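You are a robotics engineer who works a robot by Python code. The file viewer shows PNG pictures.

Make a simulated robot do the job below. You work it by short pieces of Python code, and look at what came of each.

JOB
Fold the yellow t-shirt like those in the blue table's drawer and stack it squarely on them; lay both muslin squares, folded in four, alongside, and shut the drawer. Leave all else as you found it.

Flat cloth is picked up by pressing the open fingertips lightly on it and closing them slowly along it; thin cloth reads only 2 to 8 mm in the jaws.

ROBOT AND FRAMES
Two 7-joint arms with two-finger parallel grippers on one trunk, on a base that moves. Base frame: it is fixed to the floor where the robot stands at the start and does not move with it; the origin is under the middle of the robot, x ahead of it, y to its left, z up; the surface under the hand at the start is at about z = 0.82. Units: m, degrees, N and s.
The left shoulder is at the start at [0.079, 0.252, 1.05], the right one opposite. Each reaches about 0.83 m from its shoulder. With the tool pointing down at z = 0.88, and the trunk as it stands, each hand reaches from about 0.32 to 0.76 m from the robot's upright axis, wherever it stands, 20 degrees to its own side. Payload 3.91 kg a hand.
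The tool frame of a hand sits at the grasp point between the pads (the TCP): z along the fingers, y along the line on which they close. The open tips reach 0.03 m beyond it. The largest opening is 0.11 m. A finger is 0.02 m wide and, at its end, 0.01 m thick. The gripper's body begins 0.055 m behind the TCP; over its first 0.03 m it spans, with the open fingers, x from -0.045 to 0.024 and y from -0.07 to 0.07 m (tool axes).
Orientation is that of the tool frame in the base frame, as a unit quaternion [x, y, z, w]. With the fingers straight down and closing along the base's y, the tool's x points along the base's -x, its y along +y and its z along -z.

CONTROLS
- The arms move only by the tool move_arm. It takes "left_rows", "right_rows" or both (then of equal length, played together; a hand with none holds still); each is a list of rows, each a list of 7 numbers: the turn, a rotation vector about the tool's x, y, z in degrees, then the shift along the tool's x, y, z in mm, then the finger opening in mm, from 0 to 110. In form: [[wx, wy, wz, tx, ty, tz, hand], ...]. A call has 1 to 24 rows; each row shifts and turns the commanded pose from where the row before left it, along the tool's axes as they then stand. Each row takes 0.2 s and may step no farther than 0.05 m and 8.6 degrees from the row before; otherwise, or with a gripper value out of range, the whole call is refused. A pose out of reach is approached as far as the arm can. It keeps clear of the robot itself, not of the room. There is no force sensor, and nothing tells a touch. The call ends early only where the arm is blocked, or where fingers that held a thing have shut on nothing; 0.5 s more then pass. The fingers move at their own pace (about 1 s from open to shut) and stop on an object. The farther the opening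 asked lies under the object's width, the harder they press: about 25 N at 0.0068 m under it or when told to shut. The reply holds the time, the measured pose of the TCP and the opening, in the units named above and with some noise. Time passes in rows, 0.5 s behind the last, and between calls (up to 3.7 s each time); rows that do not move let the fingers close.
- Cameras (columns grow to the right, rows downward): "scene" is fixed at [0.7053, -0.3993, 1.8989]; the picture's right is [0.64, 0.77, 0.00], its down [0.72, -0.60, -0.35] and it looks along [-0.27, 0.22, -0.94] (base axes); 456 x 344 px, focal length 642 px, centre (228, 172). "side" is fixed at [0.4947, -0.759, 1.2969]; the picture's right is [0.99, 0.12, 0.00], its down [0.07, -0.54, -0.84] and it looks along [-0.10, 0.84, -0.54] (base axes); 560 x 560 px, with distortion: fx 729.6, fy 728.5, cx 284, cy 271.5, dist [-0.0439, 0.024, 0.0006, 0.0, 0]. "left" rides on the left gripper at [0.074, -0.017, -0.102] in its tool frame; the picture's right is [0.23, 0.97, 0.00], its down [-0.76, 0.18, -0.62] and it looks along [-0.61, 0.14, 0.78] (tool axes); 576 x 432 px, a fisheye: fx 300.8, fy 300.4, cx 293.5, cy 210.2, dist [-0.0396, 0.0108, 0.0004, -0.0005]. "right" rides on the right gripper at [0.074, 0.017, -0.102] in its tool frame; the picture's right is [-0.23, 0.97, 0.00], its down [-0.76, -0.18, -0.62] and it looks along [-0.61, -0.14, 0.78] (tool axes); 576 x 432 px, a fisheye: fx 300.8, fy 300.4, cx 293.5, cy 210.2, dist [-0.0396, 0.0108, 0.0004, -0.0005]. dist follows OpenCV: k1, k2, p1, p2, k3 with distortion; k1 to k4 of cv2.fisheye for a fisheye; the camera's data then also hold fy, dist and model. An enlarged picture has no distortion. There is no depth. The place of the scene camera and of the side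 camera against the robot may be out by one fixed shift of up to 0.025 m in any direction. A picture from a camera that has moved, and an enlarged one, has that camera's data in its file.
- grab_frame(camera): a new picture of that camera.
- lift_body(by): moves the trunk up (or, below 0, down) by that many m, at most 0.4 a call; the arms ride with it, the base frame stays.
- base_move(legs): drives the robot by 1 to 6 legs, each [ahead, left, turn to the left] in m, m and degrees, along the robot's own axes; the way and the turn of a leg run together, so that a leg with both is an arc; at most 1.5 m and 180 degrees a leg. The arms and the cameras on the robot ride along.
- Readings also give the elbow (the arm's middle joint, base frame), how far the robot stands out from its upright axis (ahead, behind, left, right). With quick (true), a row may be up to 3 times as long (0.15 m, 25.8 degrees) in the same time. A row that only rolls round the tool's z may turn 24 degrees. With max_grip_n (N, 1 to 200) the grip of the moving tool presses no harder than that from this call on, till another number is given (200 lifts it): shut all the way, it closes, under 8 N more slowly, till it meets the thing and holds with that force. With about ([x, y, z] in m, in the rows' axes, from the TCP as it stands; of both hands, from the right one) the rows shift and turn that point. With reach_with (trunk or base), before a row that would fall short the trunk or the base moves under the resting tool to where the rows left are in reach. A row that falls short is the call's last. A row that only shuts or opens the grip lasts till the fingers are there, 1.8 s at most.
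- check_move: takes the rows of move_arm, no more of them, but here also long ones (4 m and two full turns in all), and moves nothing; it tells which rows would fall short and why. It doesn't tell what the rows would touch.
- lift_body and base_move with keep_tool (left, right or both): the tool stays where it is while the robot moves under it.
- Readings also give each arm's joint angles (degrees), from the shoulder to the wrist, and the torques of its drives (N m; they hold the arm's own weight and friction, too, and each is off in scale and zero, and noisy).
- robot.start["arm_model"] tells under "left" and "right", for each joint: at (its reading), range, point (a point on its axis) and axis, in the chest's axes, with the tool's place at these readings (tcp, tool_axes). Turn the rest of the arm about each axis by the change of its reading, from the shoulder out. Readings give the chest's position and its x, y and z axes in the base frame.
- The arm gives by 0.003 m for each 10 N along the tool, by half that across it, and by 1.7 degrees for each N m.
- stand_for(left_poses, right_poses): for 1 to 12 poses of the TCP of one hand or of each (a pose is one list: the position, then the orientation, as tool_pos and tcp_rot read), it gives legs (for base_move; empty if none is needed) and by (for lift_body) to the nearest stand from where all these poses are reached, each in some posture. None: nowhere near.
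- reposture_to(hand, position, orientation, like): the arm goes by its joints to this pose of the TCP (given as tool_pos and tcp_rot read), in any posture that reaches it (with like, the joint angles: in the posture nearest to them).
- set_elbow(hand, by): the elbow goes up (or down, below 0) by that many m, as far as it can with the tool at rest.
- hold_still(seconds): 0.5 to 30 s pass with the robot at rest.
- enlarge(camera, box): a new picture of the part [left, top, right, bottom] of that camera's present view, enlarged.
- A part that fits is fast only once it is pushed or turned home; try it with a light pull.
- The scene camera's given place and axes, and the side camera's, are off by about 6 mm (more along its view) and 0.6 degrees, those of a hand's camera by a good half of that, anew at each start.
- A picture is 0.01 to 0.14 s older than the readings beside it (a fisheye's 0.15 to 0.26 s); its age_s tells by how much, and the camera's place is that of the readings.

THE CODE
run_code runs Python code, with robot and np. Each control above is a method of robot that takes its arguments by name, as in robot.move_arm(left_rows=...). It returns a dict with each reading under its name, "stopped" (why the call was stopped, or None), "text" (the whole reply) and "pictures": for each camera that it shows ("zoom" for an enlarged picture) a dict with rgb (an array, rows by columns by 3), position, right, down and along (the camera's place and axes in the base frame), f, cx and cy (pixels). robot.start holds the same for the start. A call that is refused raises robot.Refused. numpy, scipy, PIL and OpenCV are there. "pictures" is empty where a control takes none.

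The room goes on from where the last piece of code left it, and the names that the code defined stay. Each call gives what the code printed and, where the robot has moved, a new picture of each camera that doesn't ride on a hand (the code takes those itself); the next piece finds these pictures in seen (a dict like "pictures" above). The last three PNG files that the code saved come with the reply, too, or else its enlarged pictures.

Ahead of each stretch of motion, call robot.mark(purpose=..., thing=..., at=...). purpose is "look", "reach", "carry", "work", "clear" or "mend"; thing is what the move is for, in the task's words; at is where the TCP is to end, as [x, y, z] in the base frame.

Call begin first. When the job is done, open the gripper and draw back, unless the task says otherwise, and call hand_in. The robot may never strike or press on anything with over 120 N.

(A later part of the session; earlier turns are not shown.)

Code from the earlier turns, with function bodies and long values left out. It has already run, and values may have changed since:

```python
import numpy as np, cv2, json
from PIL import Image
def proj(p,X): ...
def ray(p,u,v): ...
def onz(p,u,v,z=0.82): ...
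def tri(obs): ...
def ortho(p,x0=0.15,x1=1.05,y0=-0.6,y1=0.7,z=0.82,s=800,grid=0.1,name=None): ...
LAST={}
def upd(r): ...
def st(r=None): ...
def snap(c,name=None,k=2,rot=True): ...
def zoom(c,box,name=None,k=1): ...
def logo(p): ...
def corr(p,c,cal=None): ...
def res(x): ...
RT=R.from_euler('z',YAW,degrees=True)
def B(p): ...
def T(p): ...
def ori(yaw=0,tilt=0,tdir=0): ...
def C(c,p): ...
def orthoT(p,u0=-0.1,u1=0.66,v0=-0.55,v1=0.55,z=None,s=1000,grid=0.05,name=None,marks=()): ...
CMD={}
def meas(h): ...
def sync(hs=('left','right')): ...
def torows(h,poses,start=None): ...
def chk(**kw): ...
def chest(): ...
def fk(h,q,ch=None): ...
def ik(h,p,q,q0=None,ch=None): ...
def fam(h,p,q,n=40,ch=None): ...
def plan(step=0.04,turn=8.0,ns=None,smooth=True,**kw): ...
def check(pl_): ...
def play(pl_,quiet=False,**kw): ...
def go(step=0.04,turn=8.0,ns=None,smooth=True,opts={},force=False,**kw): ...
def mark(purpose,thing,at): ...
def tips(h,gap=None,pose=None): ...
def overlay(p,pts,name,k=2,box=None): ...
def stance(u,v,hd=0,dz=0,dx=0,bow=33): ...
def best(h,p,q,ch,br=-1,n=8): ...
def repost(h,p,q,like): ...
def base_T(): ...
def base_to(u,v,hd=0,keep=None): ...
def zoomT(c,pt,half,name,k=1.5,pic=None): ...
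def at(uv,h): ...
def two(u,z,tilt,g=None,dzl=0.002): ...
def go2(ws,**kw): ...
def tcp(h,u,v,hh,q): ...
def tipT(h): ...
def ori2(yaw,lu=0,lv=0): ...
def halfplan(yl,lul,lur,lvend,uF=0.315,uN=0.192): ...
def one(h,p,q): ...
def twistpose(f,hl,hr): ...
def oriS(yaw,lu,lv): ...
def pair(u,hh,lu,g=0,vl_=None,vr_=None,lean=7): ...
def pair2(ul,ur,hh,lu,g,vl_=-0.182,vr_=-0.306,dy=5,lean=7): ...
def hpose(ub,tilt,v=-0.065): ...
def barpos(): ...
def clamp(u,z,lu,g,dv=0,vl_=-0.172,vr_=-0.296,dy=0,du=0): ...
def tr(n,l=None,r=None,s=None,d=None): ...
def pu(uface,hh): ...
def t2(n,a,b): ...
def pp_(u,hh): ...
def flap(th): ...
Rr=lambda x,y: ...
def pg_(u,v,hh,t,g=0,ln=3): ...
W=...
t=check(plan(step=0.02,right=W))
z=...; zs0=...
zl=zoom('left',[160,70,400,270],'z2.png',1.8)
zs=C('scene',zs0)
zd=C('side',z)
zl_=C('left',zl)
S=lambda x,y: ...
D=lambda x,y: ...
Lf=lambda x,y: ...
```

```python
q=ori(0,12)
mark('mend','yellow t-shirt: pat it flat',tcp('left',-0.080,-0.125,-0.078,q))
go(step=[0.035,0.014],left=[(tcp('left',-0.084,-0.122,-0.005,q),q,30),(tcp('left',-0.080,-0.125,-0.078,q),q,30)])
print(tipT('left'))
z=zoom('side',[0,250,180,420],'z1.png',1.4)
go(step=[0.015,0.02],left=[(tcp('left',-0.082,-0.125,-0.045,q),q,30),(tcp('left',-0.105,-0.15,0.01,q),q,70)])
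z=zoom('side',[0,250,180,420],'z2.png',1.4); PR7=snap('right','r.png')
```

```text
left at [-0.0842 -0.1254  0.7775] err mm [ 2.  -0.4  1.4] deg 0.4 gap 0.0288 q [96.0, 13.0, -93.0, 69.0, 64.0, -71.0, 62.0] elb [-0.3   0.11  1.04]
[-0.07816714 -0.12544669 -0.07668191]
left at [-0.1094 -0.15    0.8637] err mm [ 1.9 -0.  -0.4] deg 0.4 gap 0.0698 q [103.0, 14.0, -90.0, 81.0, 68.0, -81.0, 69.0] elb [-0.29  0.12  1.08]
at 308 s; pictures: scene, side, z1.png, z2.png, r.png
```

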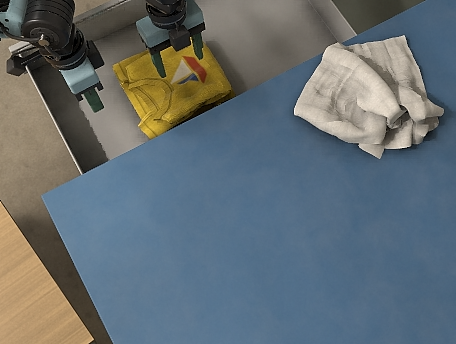

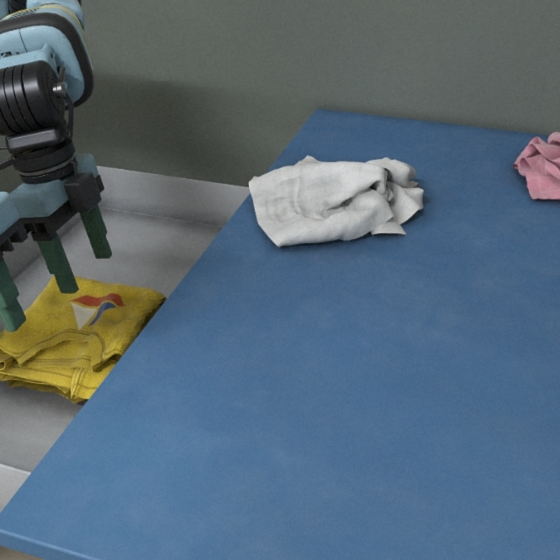

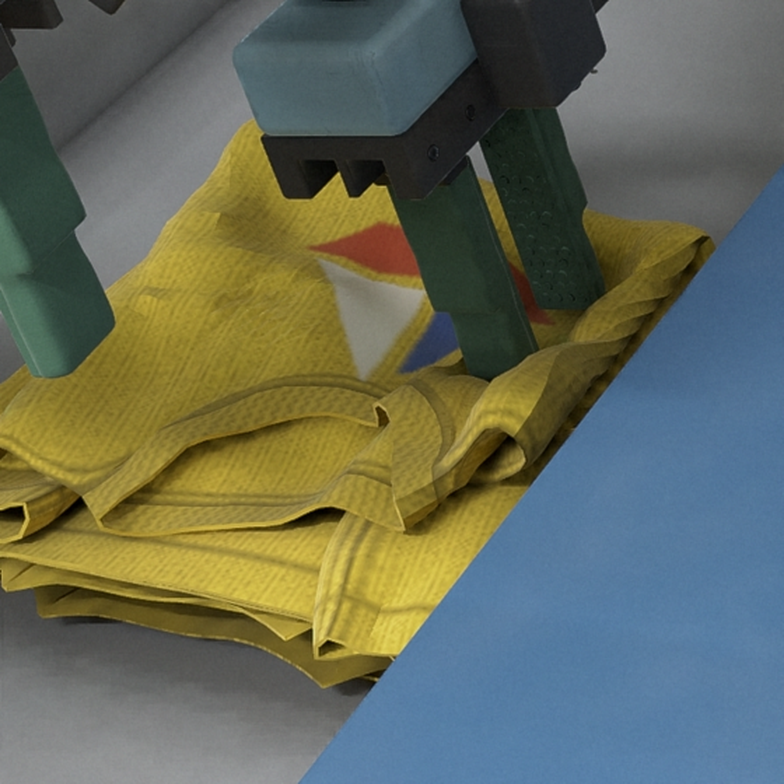

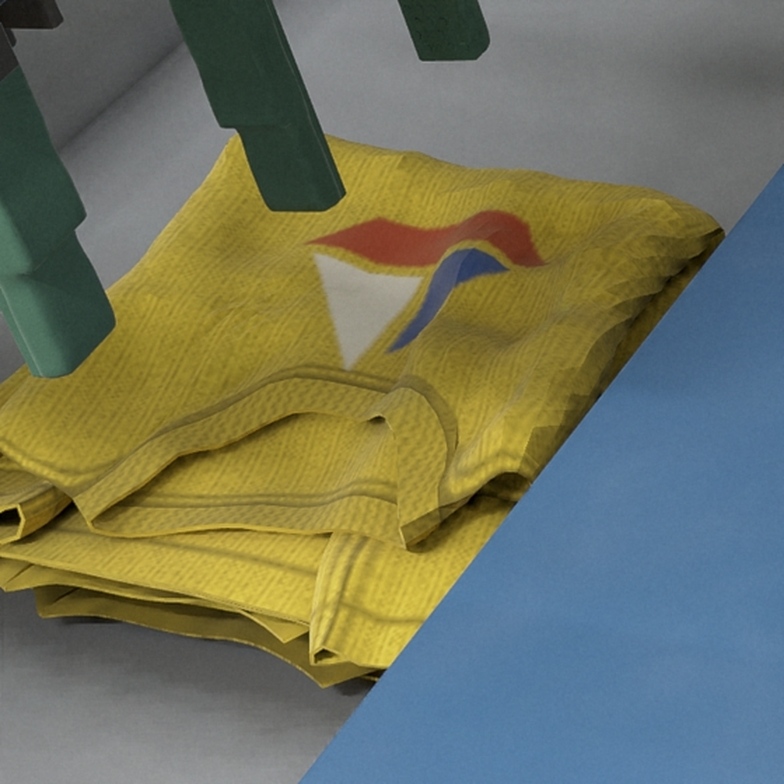

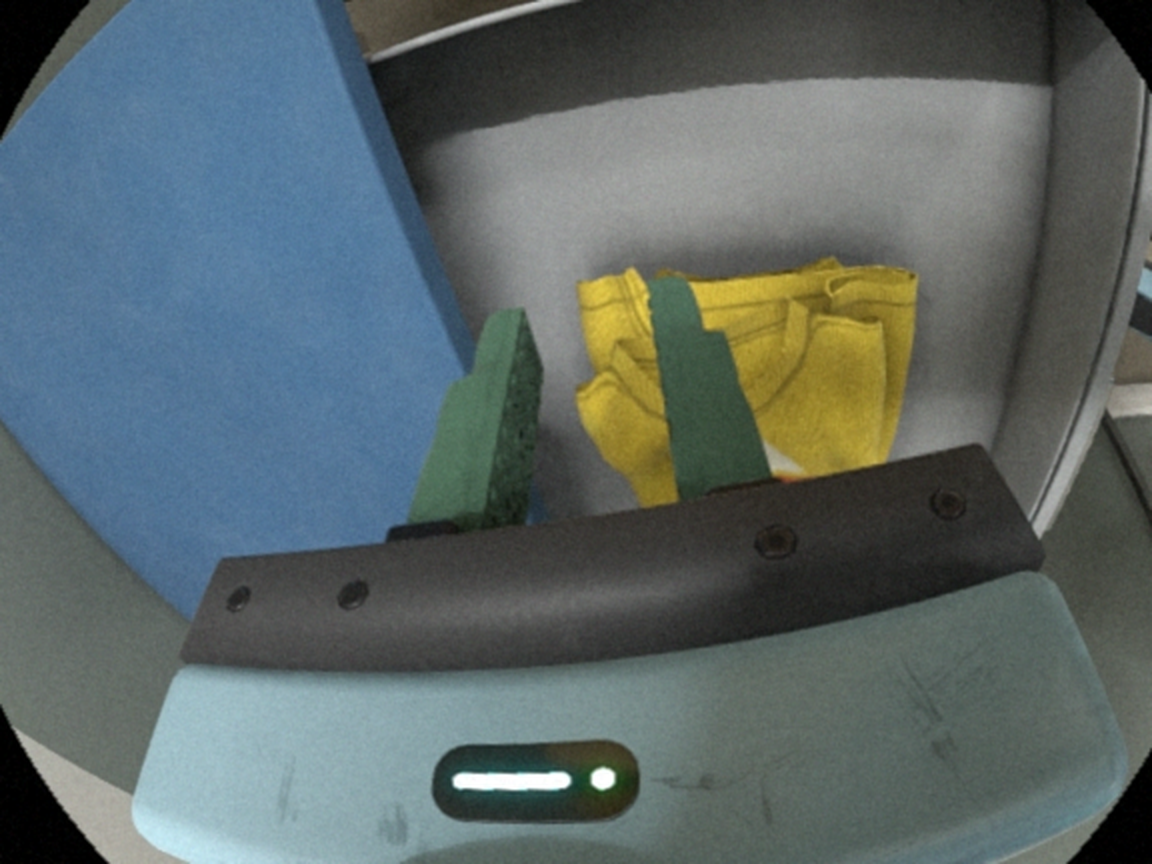

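```python
def onv(p,x,y,v):
    o=T(p['position']); d=RT.inv().apply(ray(p,x,y)); return o+d*(v-o[1])/d[1]
for k,(x,y) in {'bottom near':(291,255),'bottom far':(824,455),'top near':(227,310),'top far':(790,495),'shirt near':(215,385)}.items():
    print(k,onv(zl_,x/1.8,y/1.8,-0.068).round(4),onv(zl_,x/1.8,y/1.8,-0.075).round(4))
zs0=zoom('scene',[100,20,245,145]); orthoT(C('scene',zs0),-0.24,0.0,-0.30,-0.03,s=3000,z=0.755,grid=0.02,name='o1.png')
PL7=snap('left','l.png')
```

```text
bottom near [-0.1926 -0.068   0.7058] [-0.1925 -0.075   0.6924]
bottom far [-0.0369 -0.068   0.716 ] [-0.0292 -0.075   0.7032]
top near [-0.2036 -0.068   0.74  ] [-0.204  -0.075   0.7283]
top far [-0.0546 -0.068   0.7426] [-0.0477 -0.075   0.7311]
shirt near [-0.2019 -0.068   0.7699] [-0.2023 -0.075   0.7597]
at 308 s; pictures: o1.png, l.png
```

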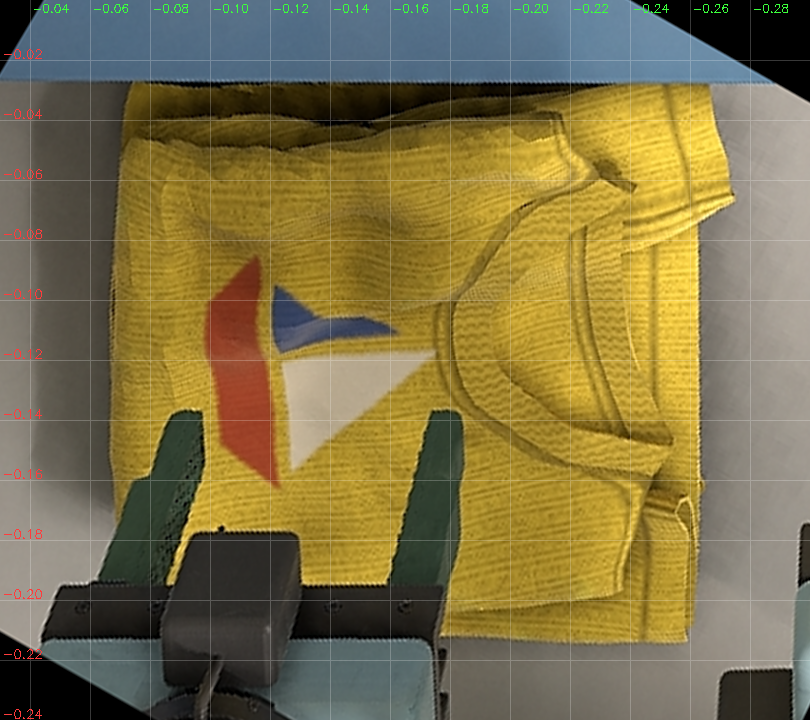

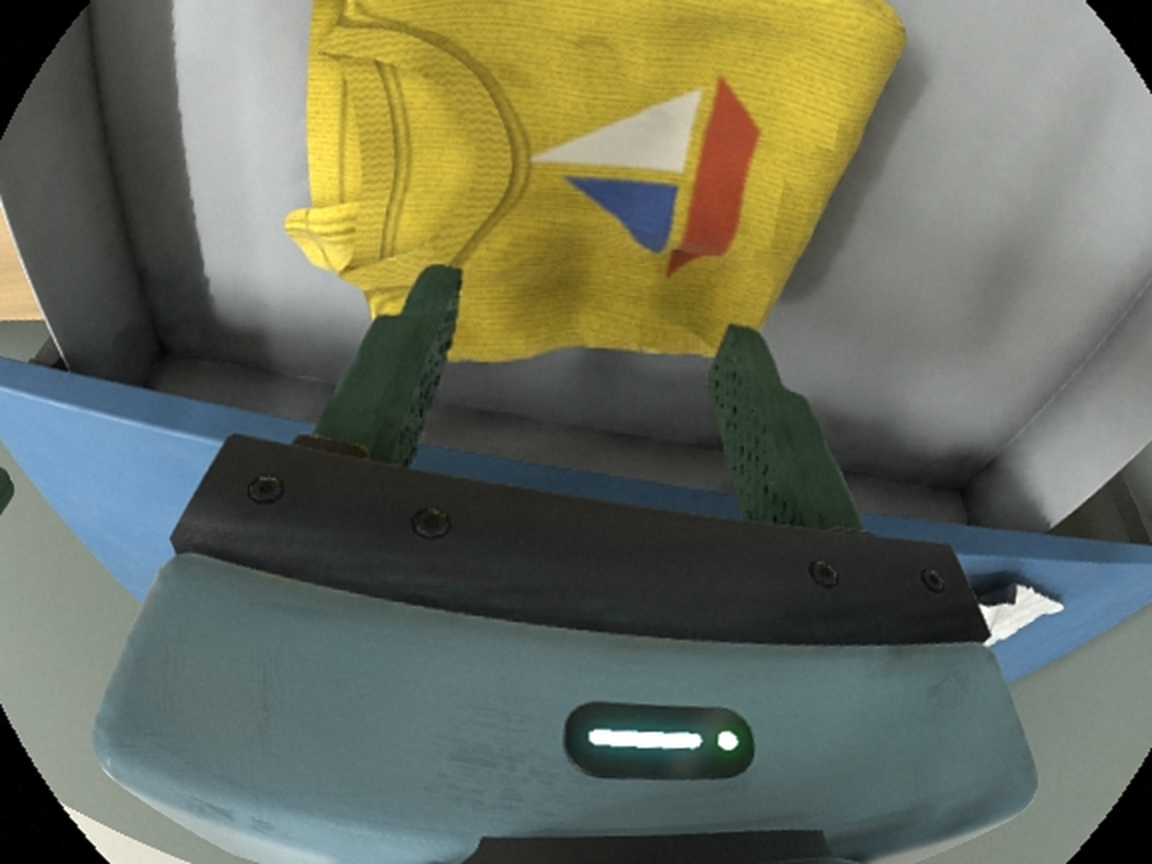

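```python
q=ori(0,14); q2=ori(0,18)
mark('mend','shirt pile back to its place',tcp('left',-0.036,-0.162,-0.082,q2))
go(step=[0.03,0.012],left=[(tcp('left',-0.104,-0.162,-0.04,q),q,76),(tcp('left',-0.103,-0.162,-0.082,q),q,76)])
print(tipT('left')); PL7=snap('left','l.png'); z=zoom('side',[0,250,180,420],'z1.png',1.4)
```

```text
left at [-0.1084 -0.1618  0.7723] err mm [1.9 0.2 0.4] deg 0.2 gap 0.0756 q [95.0, 10.0, -95.0, 73.0, 60.0, -72.0, 70.0] elb [-0.3   0.1   1.03]
[-0.10118113 -0.16180136 -0.08163032]
at 310 s; pictures: scene, side, l.png, z1.png
```

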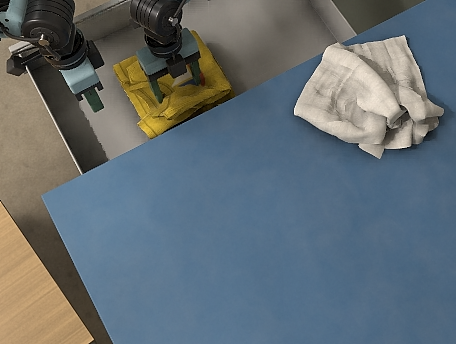

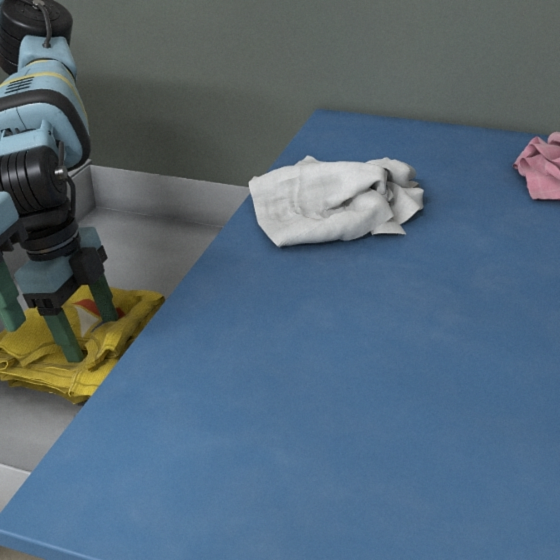

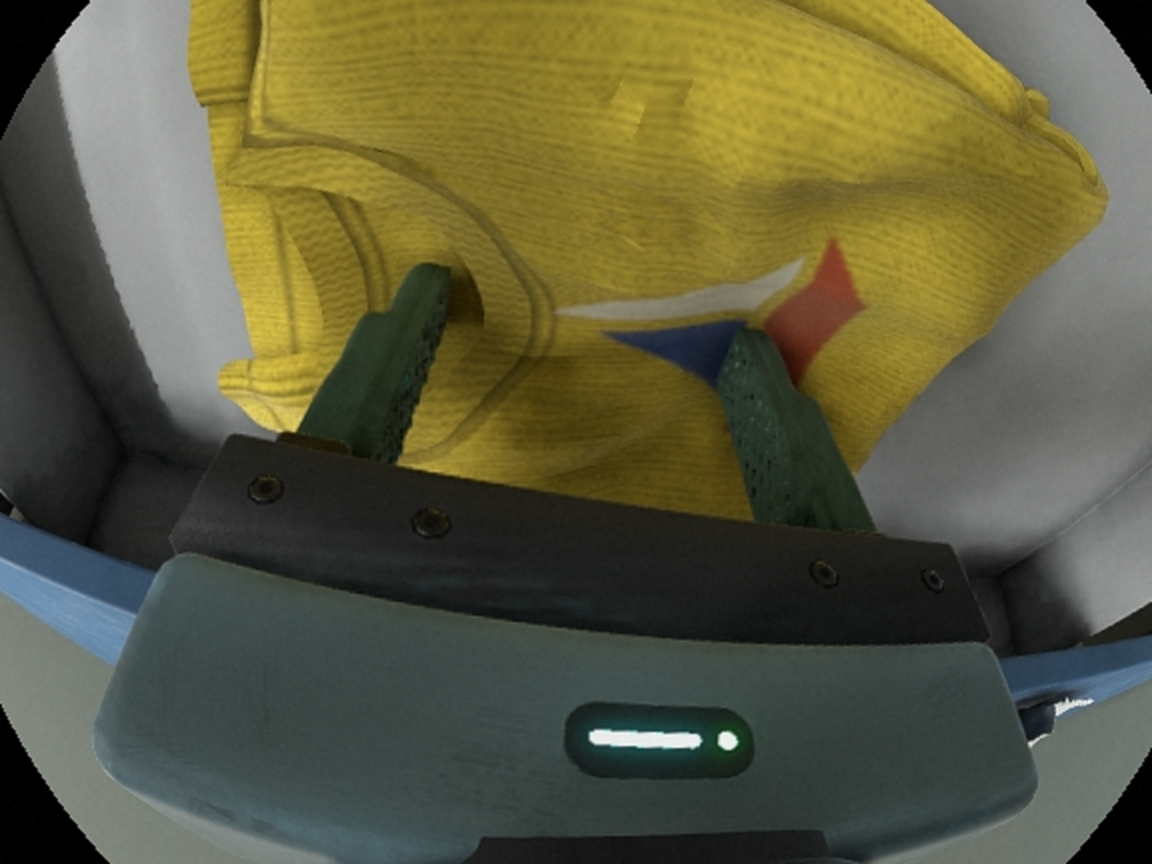

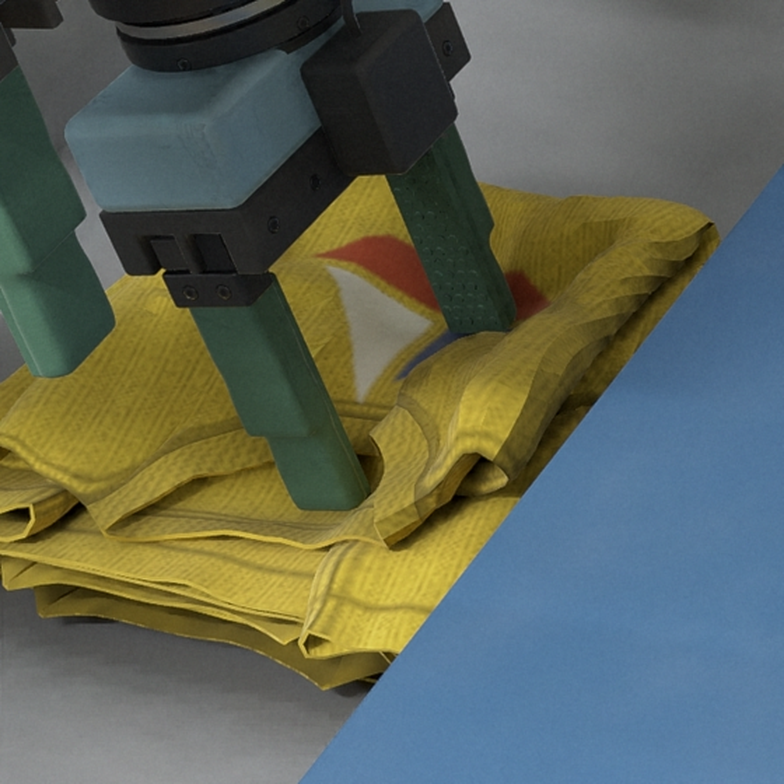

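```python
go(step=0.008,left=[(tcp('left',-0.103,-0.162,-0.0875,q),q,76)])
e=T(meas('left')[0])-T(CMD['left'][0]); print(e)
go(step=0.009,left=[(tcp('left',-0.070,-0.162,-0.0875,q),q,76)])
z=zoom('side',[0,250,180,420],'z1.png',1.4); PR7=snap('right','r.png'); PL7=snap('left','l.png')
```

```text
left at [-0.1082 -0.1621  0.7693] err mm [ 2.1 -0.1  2.9] deg 0.2 gap 0.0756 q [95.0, 9.0, -95.0, 72.0, 60.0, -71.0, 70.0] elb [-0.3   0.1   1.03]
[ 0.00205711 -0.00012292  0.00289113]
left at [-0.0769 -0.1631  0.7691] err mm [ 0.3 -1.1  2.7] deg 0.4 gap 0.0756 q [96.0, 6.0, -94.0, 62.0, 63.0, -69.0, 63.0] elb [-0.3   0.07  1.04]
at 313 s; pictures: scene, side, z1.png, r.png, l.png
```

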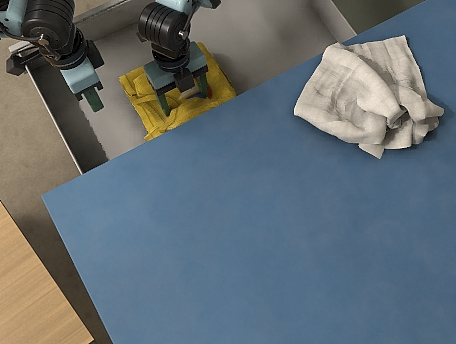

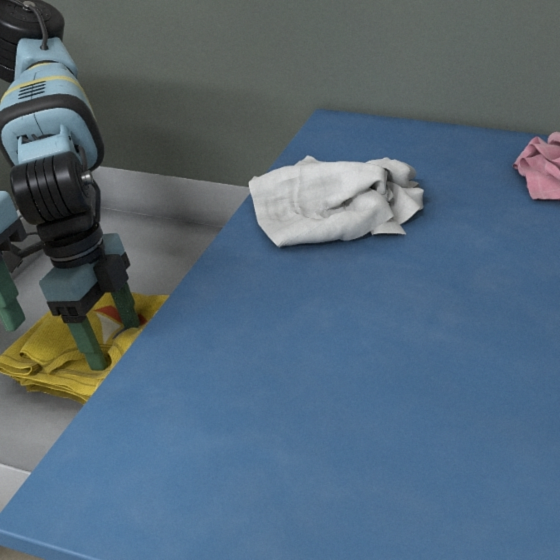

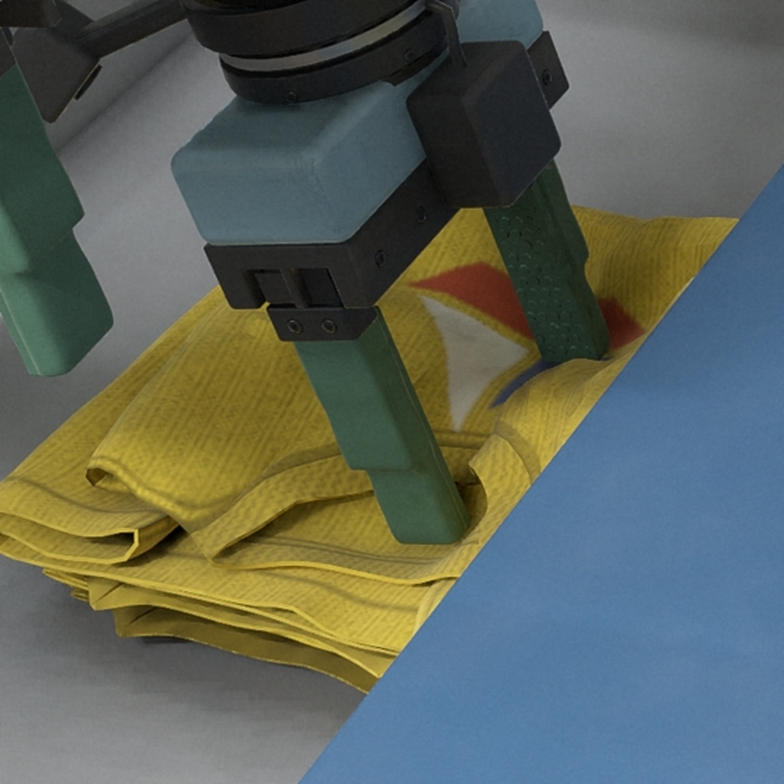

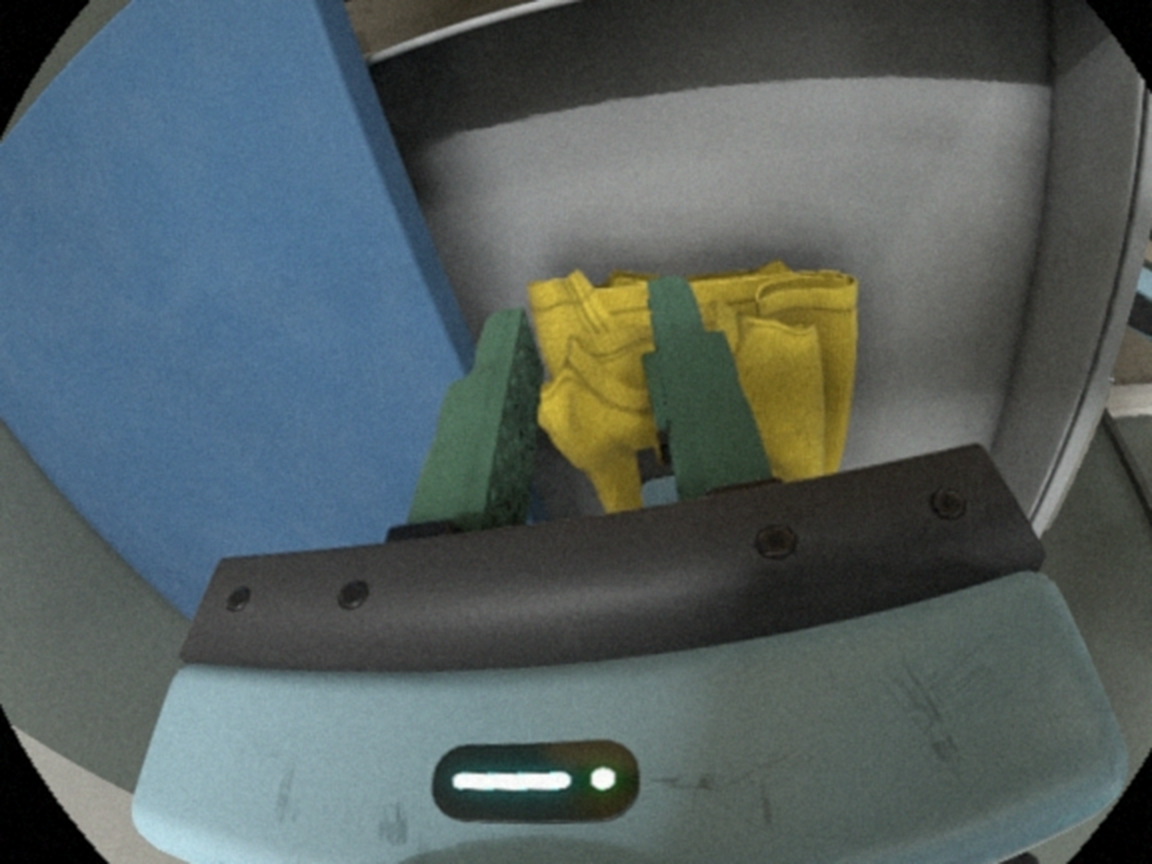

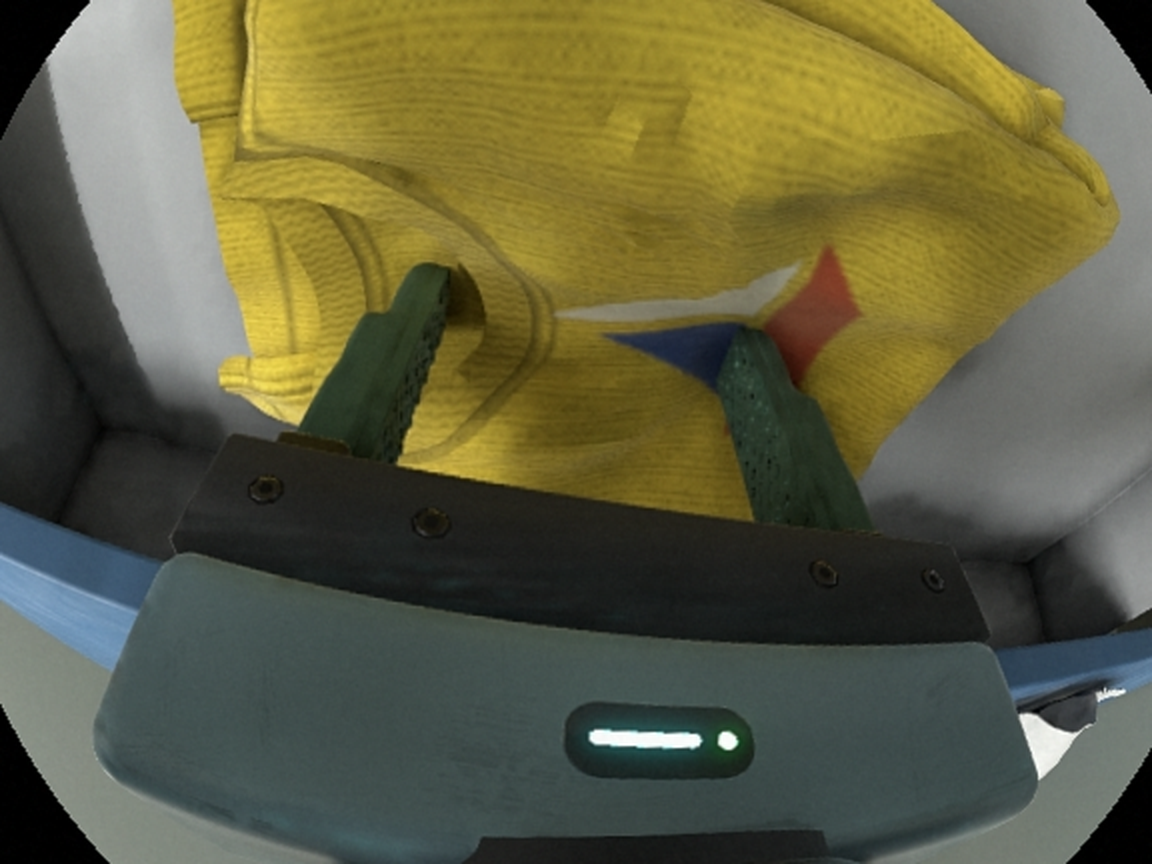

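```python
go(step=0.009,left=[(tcp('left',-0.040,-0.161,-0.0875,q2),q2,76)])
mark('clear','yellow t-shirt',[-0.17,-0.10,0.90])
go(step=[0.012,0.03,0.04],left=[(tcp('left',-0.047,-0.161,-0.055,q2),q2,76),(tcp('left',-0.075,-0.155,-0.005,q2),q2,70),([-0.19,-0.10,0.89],ori(-35,16),55)])
z=zoom('side',[0,250,180,420],'z1.png',1.4); PR7=snap('right','r.png'); PL7=snap('left','l.png')
```

```text
left at [-0.0488 -0.161   0.7692] err mm [0.5 0.  3.4] deg 0.4 gap 0.0756 q [96.0, 4.0, -94.0, 56.0, 60.0, -65.0, 61.0] elb [-0.3   0.06  1.04]
left at [-0.1881 -0.0994  0.8898] err mm [ 1.9  0.6 -0.2] deg 0.4 gap 0.0551 q [109.0, 28.0, -96.0, 110.0, 66.0, -82.0, 50.0] elb [-0.31  0.2   1.11]
at 317 s; pictures: scene, side, z1.png, r.png, l.png
```

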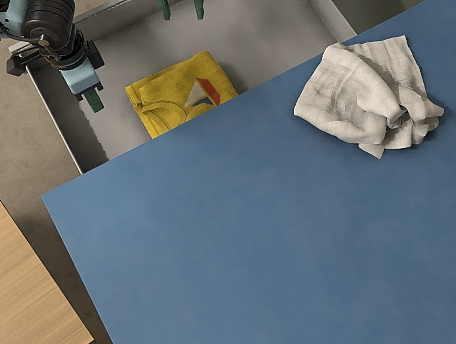

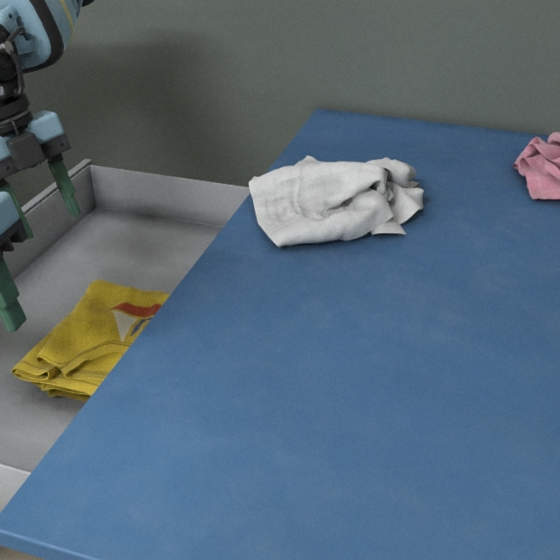

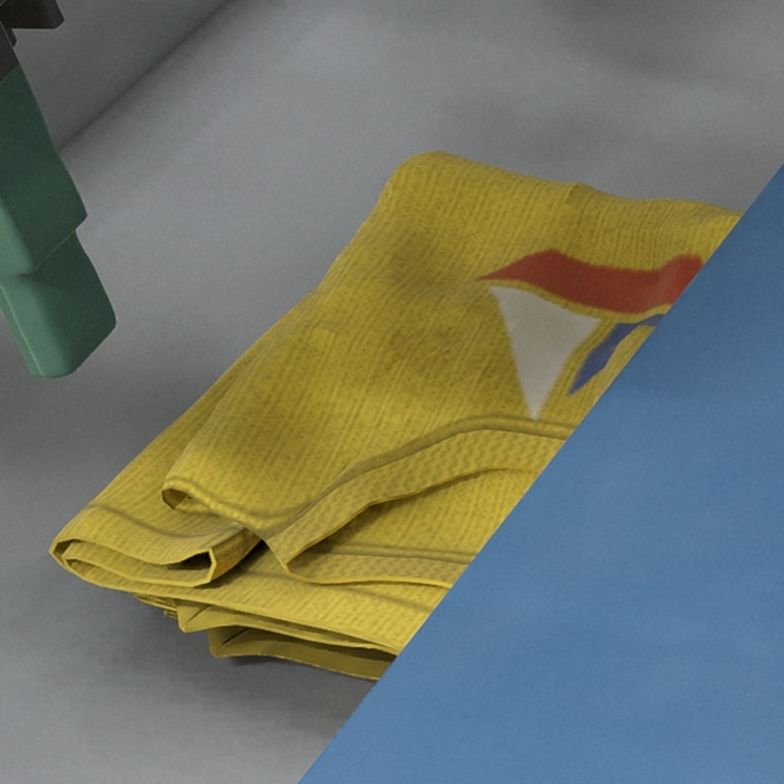

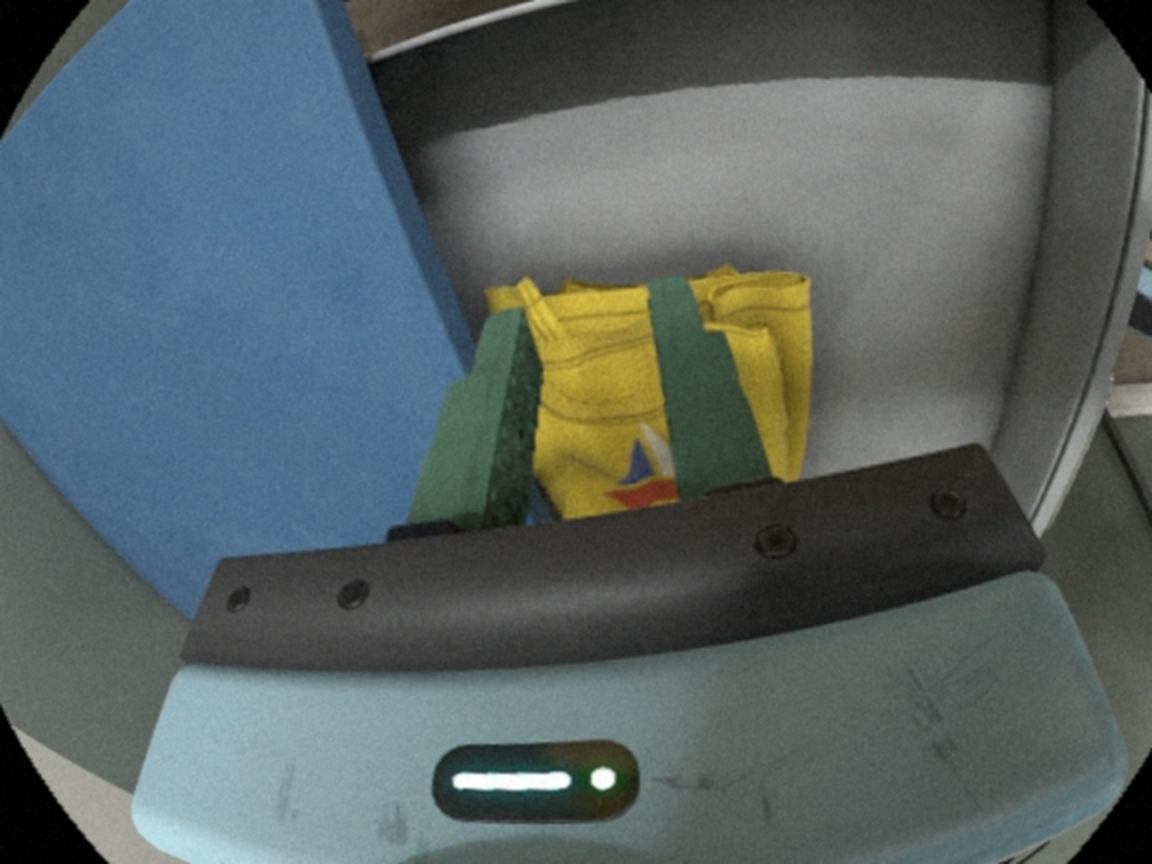

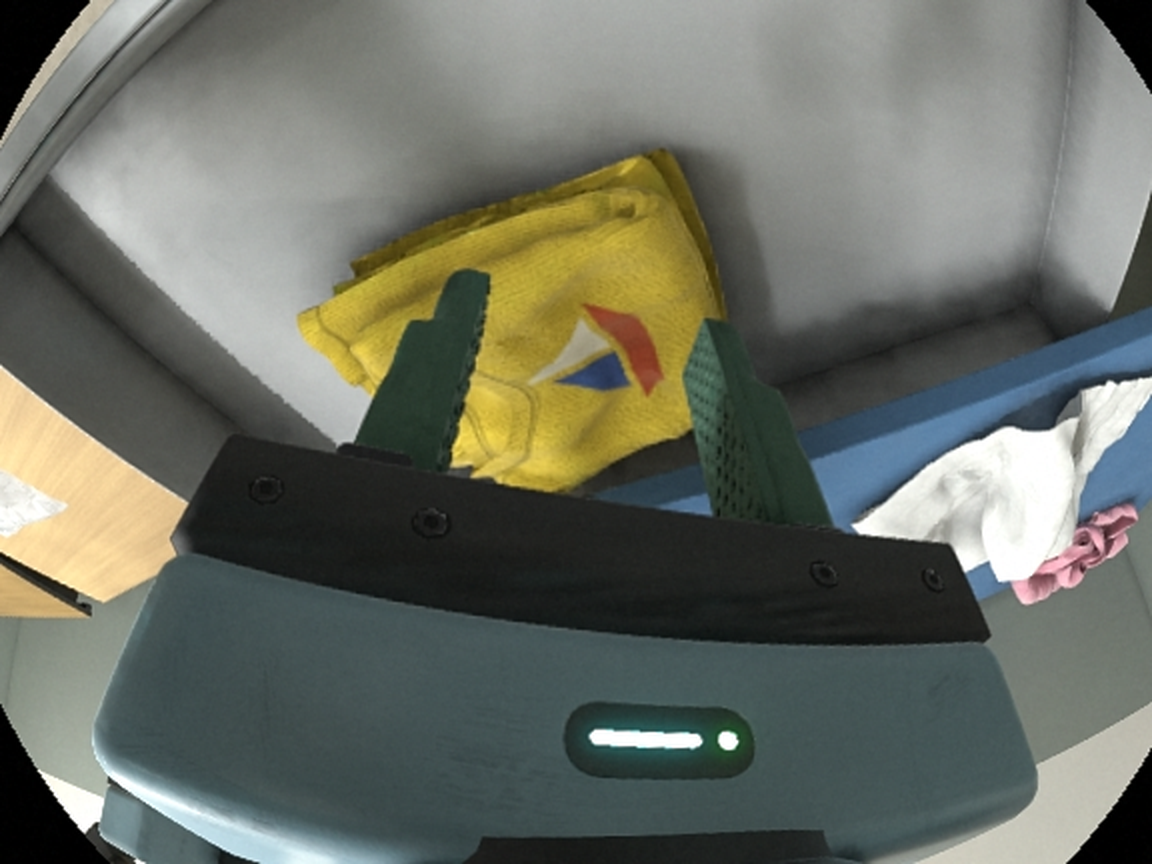

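```python
zs0=zoom('scene',[100,30,245,145]); orthoT(C('scene',zs0),-0.20,0.0,-0.30,-0.03,s=3000,z=0.755,grid=0.02,name='o1.png')
pg,qg,_=hpose(-0.3677,14); zg=RT.inv().apply(qg.apply([0,0,1]))
Lw=[([-0.355,-0.075,0.865],ori(-80,9),40),(pg-0.06*zg,qg,34),(pg,qg,31),(None,None,0)]
push=[hpose(-0.345,16),hpose(-0.22,30),hpose(-0.06,35),hpose(-0.029,35)]
t=check(plan(step=0.045,left=Lw+push)); print(t)
mark('reach','drawer handle',pg)
go(step=[0.04,0.04,0.03,0.03],left=Lw,right=[([-0.16,-0.36,0.97],ori(45,10),44),(None,None,None),(None,None,None),(None,None,None)],ns=[0,0,2,1])
if LAST['left_finger_gap']>0.01:
    mark('work','push the drawer in, to stand at the table',hpose(-0.03,35)[0])
    go(step=[0.015,0.035,0.04,0.015],left=push)
    print('bar',barpos(),LAST['left_joint torques'])
```

```text
every row is in reach
left at [-0.3713 -0.0644  0.7635] err mm [-0.2  0.6 -0.5] deg 0.5 gap 0.0148 q [100.0, 29.0, -121.0, 132.0, 40.0, -78.0, 26.0] elb [-0.32  0.21  1.06]
right at [-0.1585 -0.3606  0.9694] err mm [ 1.5 -0.6 -0.6] deg 0.2 gap 0.0436 q [122.0, 41.0, -97.0, 107.0, 84.0, -82.0, 22.0] elb [-0.34 -0.63  1.18]
left at [-0.0435 -0.0655  0.762 ] err mm [-6.5 -0.5  0.2] deg 1.2 gap 0.0176 q [105.0, 18.0, -117.0, 77.0, 46.0, -49.0, -3.0] elb [-0.3   0.15  1.08]
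bar [-0.03569883 -0.0655811   0.75036287] [23.52, 0.26, 8.47, -5.79, -2.38, 0.59, -0.16]
at 323 s; pictures: scene, side, o1.png
```

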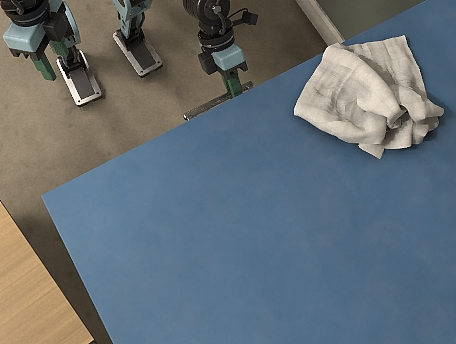

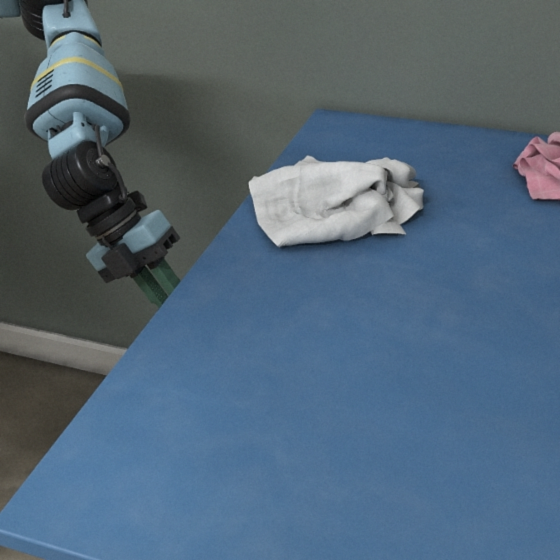

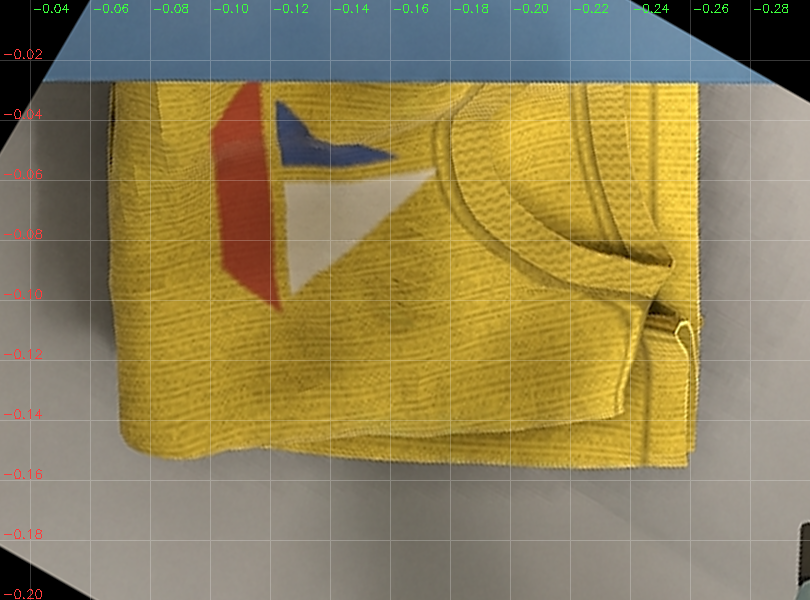

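```python
pm=T(meas('left')[0]); qh=ori(-90,35); zg=RT.inv().apply(qh.apply([0,0,1]))
mark('clear','drawer handle',[-0.15,-0.02,0.97])
go(step=[0.04,0.03,0.045],left=[(pm,qh,36),(pm-0.055*zg,qh,36),([-0.15,-0.02,0.97],ori(-60,12),44)])
ZS=zoom('scene',[285,25,455,165],'z1.png',2.4); ZD=zoom('side',[235,130,440,270],'z2.png',2)
PL7=snap('left','l.png')
```

```text
left at [-0.1477 -0.0195  0.9693] err mm [ 2.3  0.5 -0.7] deg 0.2 gap 0.0443 q [126.0, 37.0, -102.0, 106.0, 85.0, -77.0, 9.0] elb [-0.33  0.25  1.2 ]
at 326 s; pictures: scene, side, z1.png, z2.png, l.png
```

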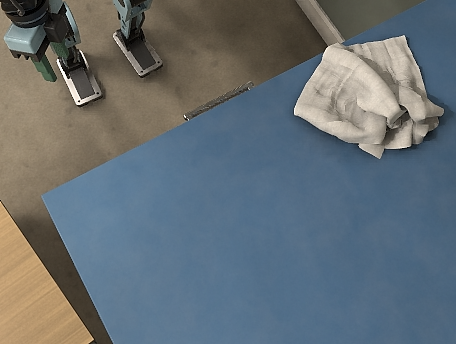

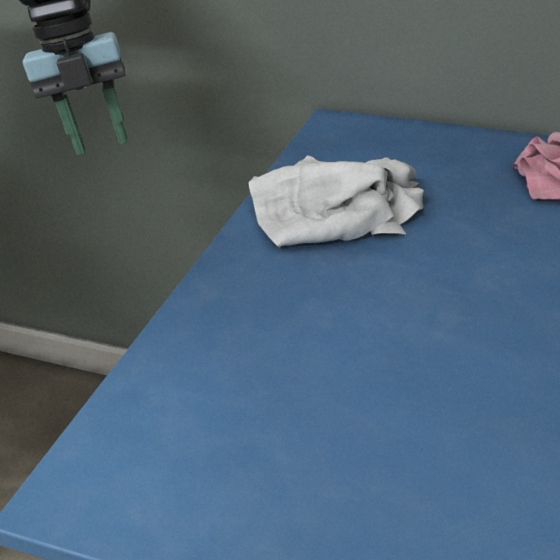

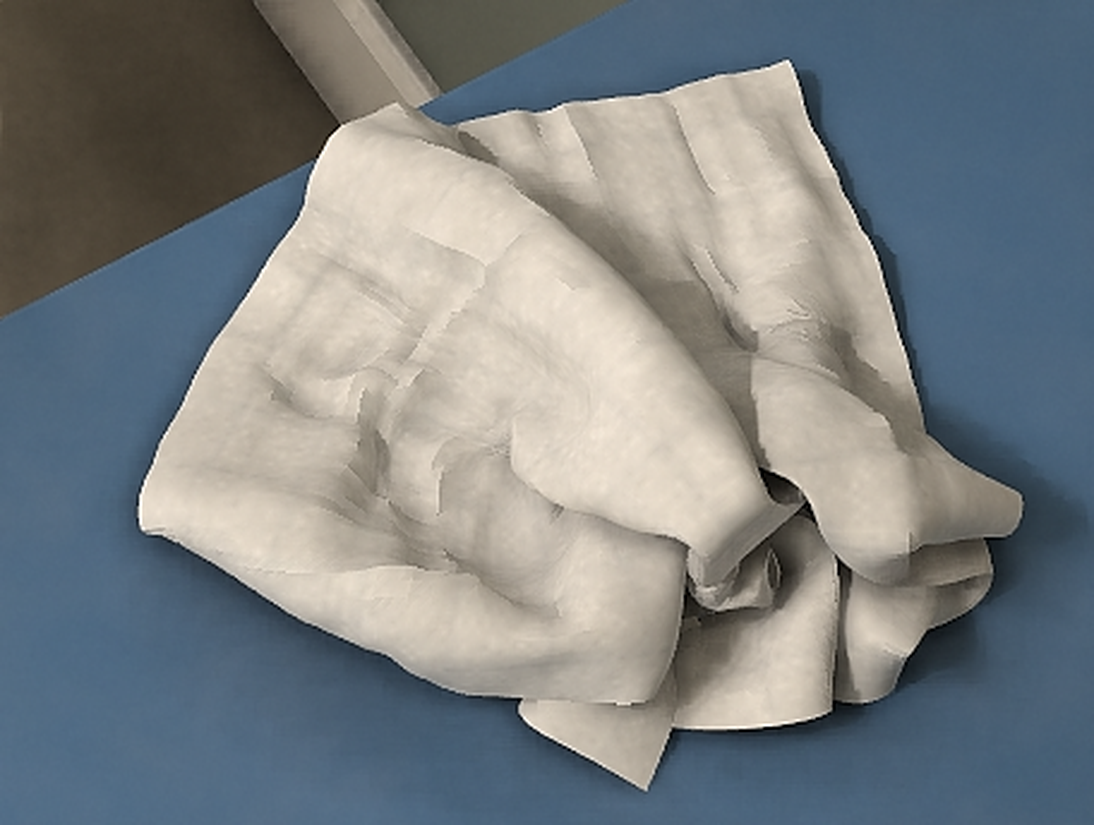

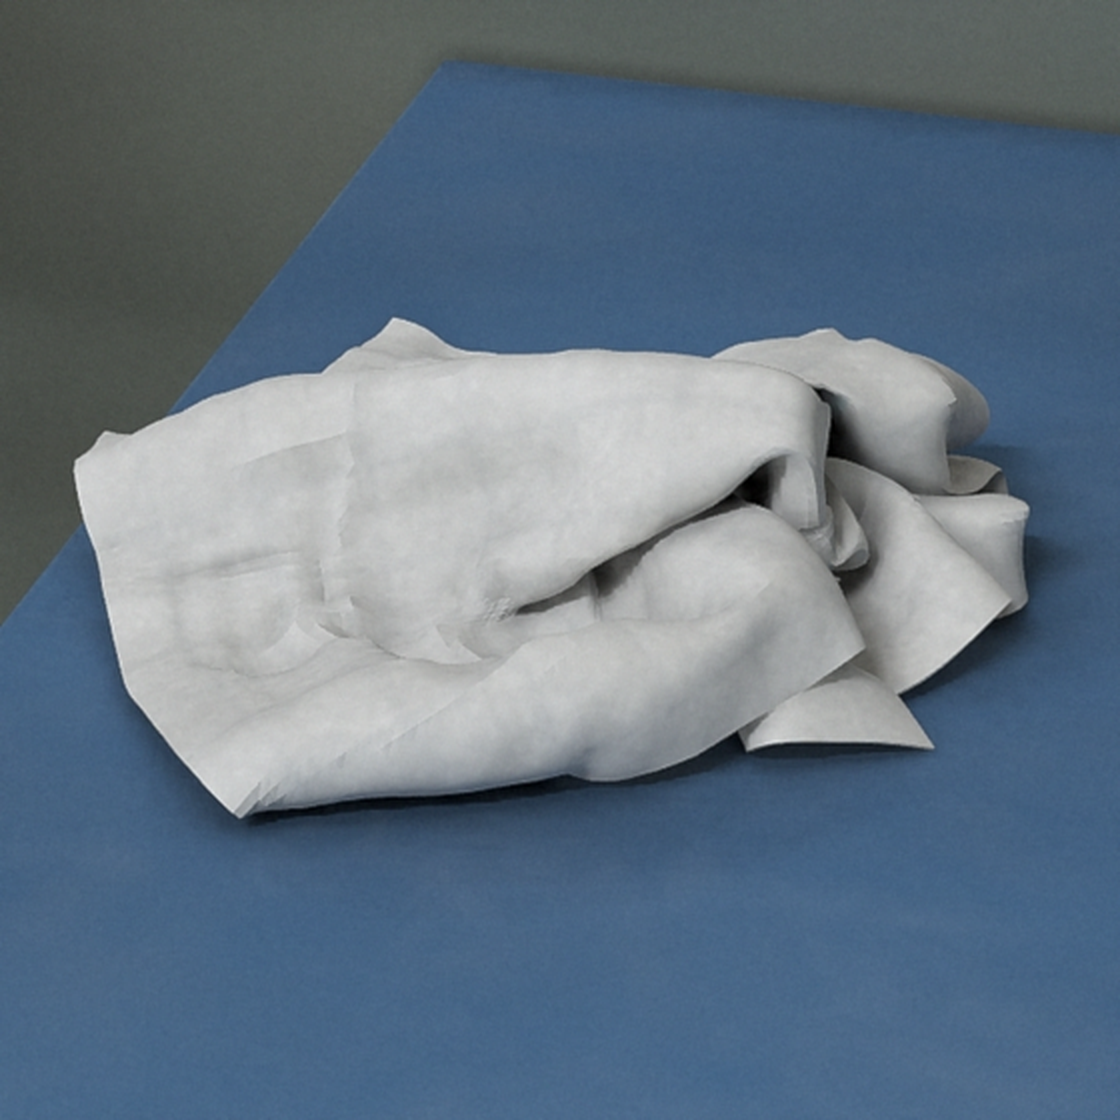

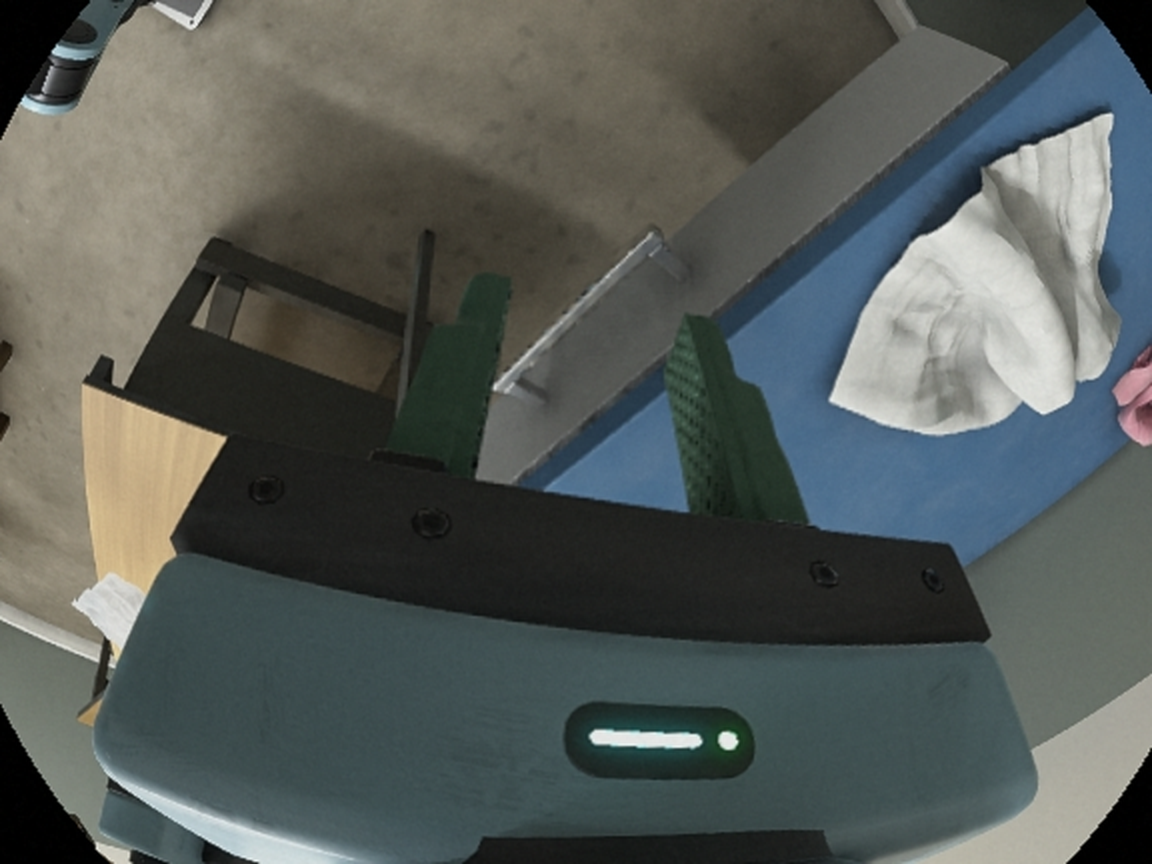

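```python
Z3=zoom('side',[255,195,350,260],'z2.png',1.8); Z4=zoom('scene',[288,85,364,145],'z1.png',2.2); Z5=zoom('left',[400,120,500,230],'z3.png',1.6)
```

```text
at 326 s; pictures: z2.png, z1.png, z3.png
```

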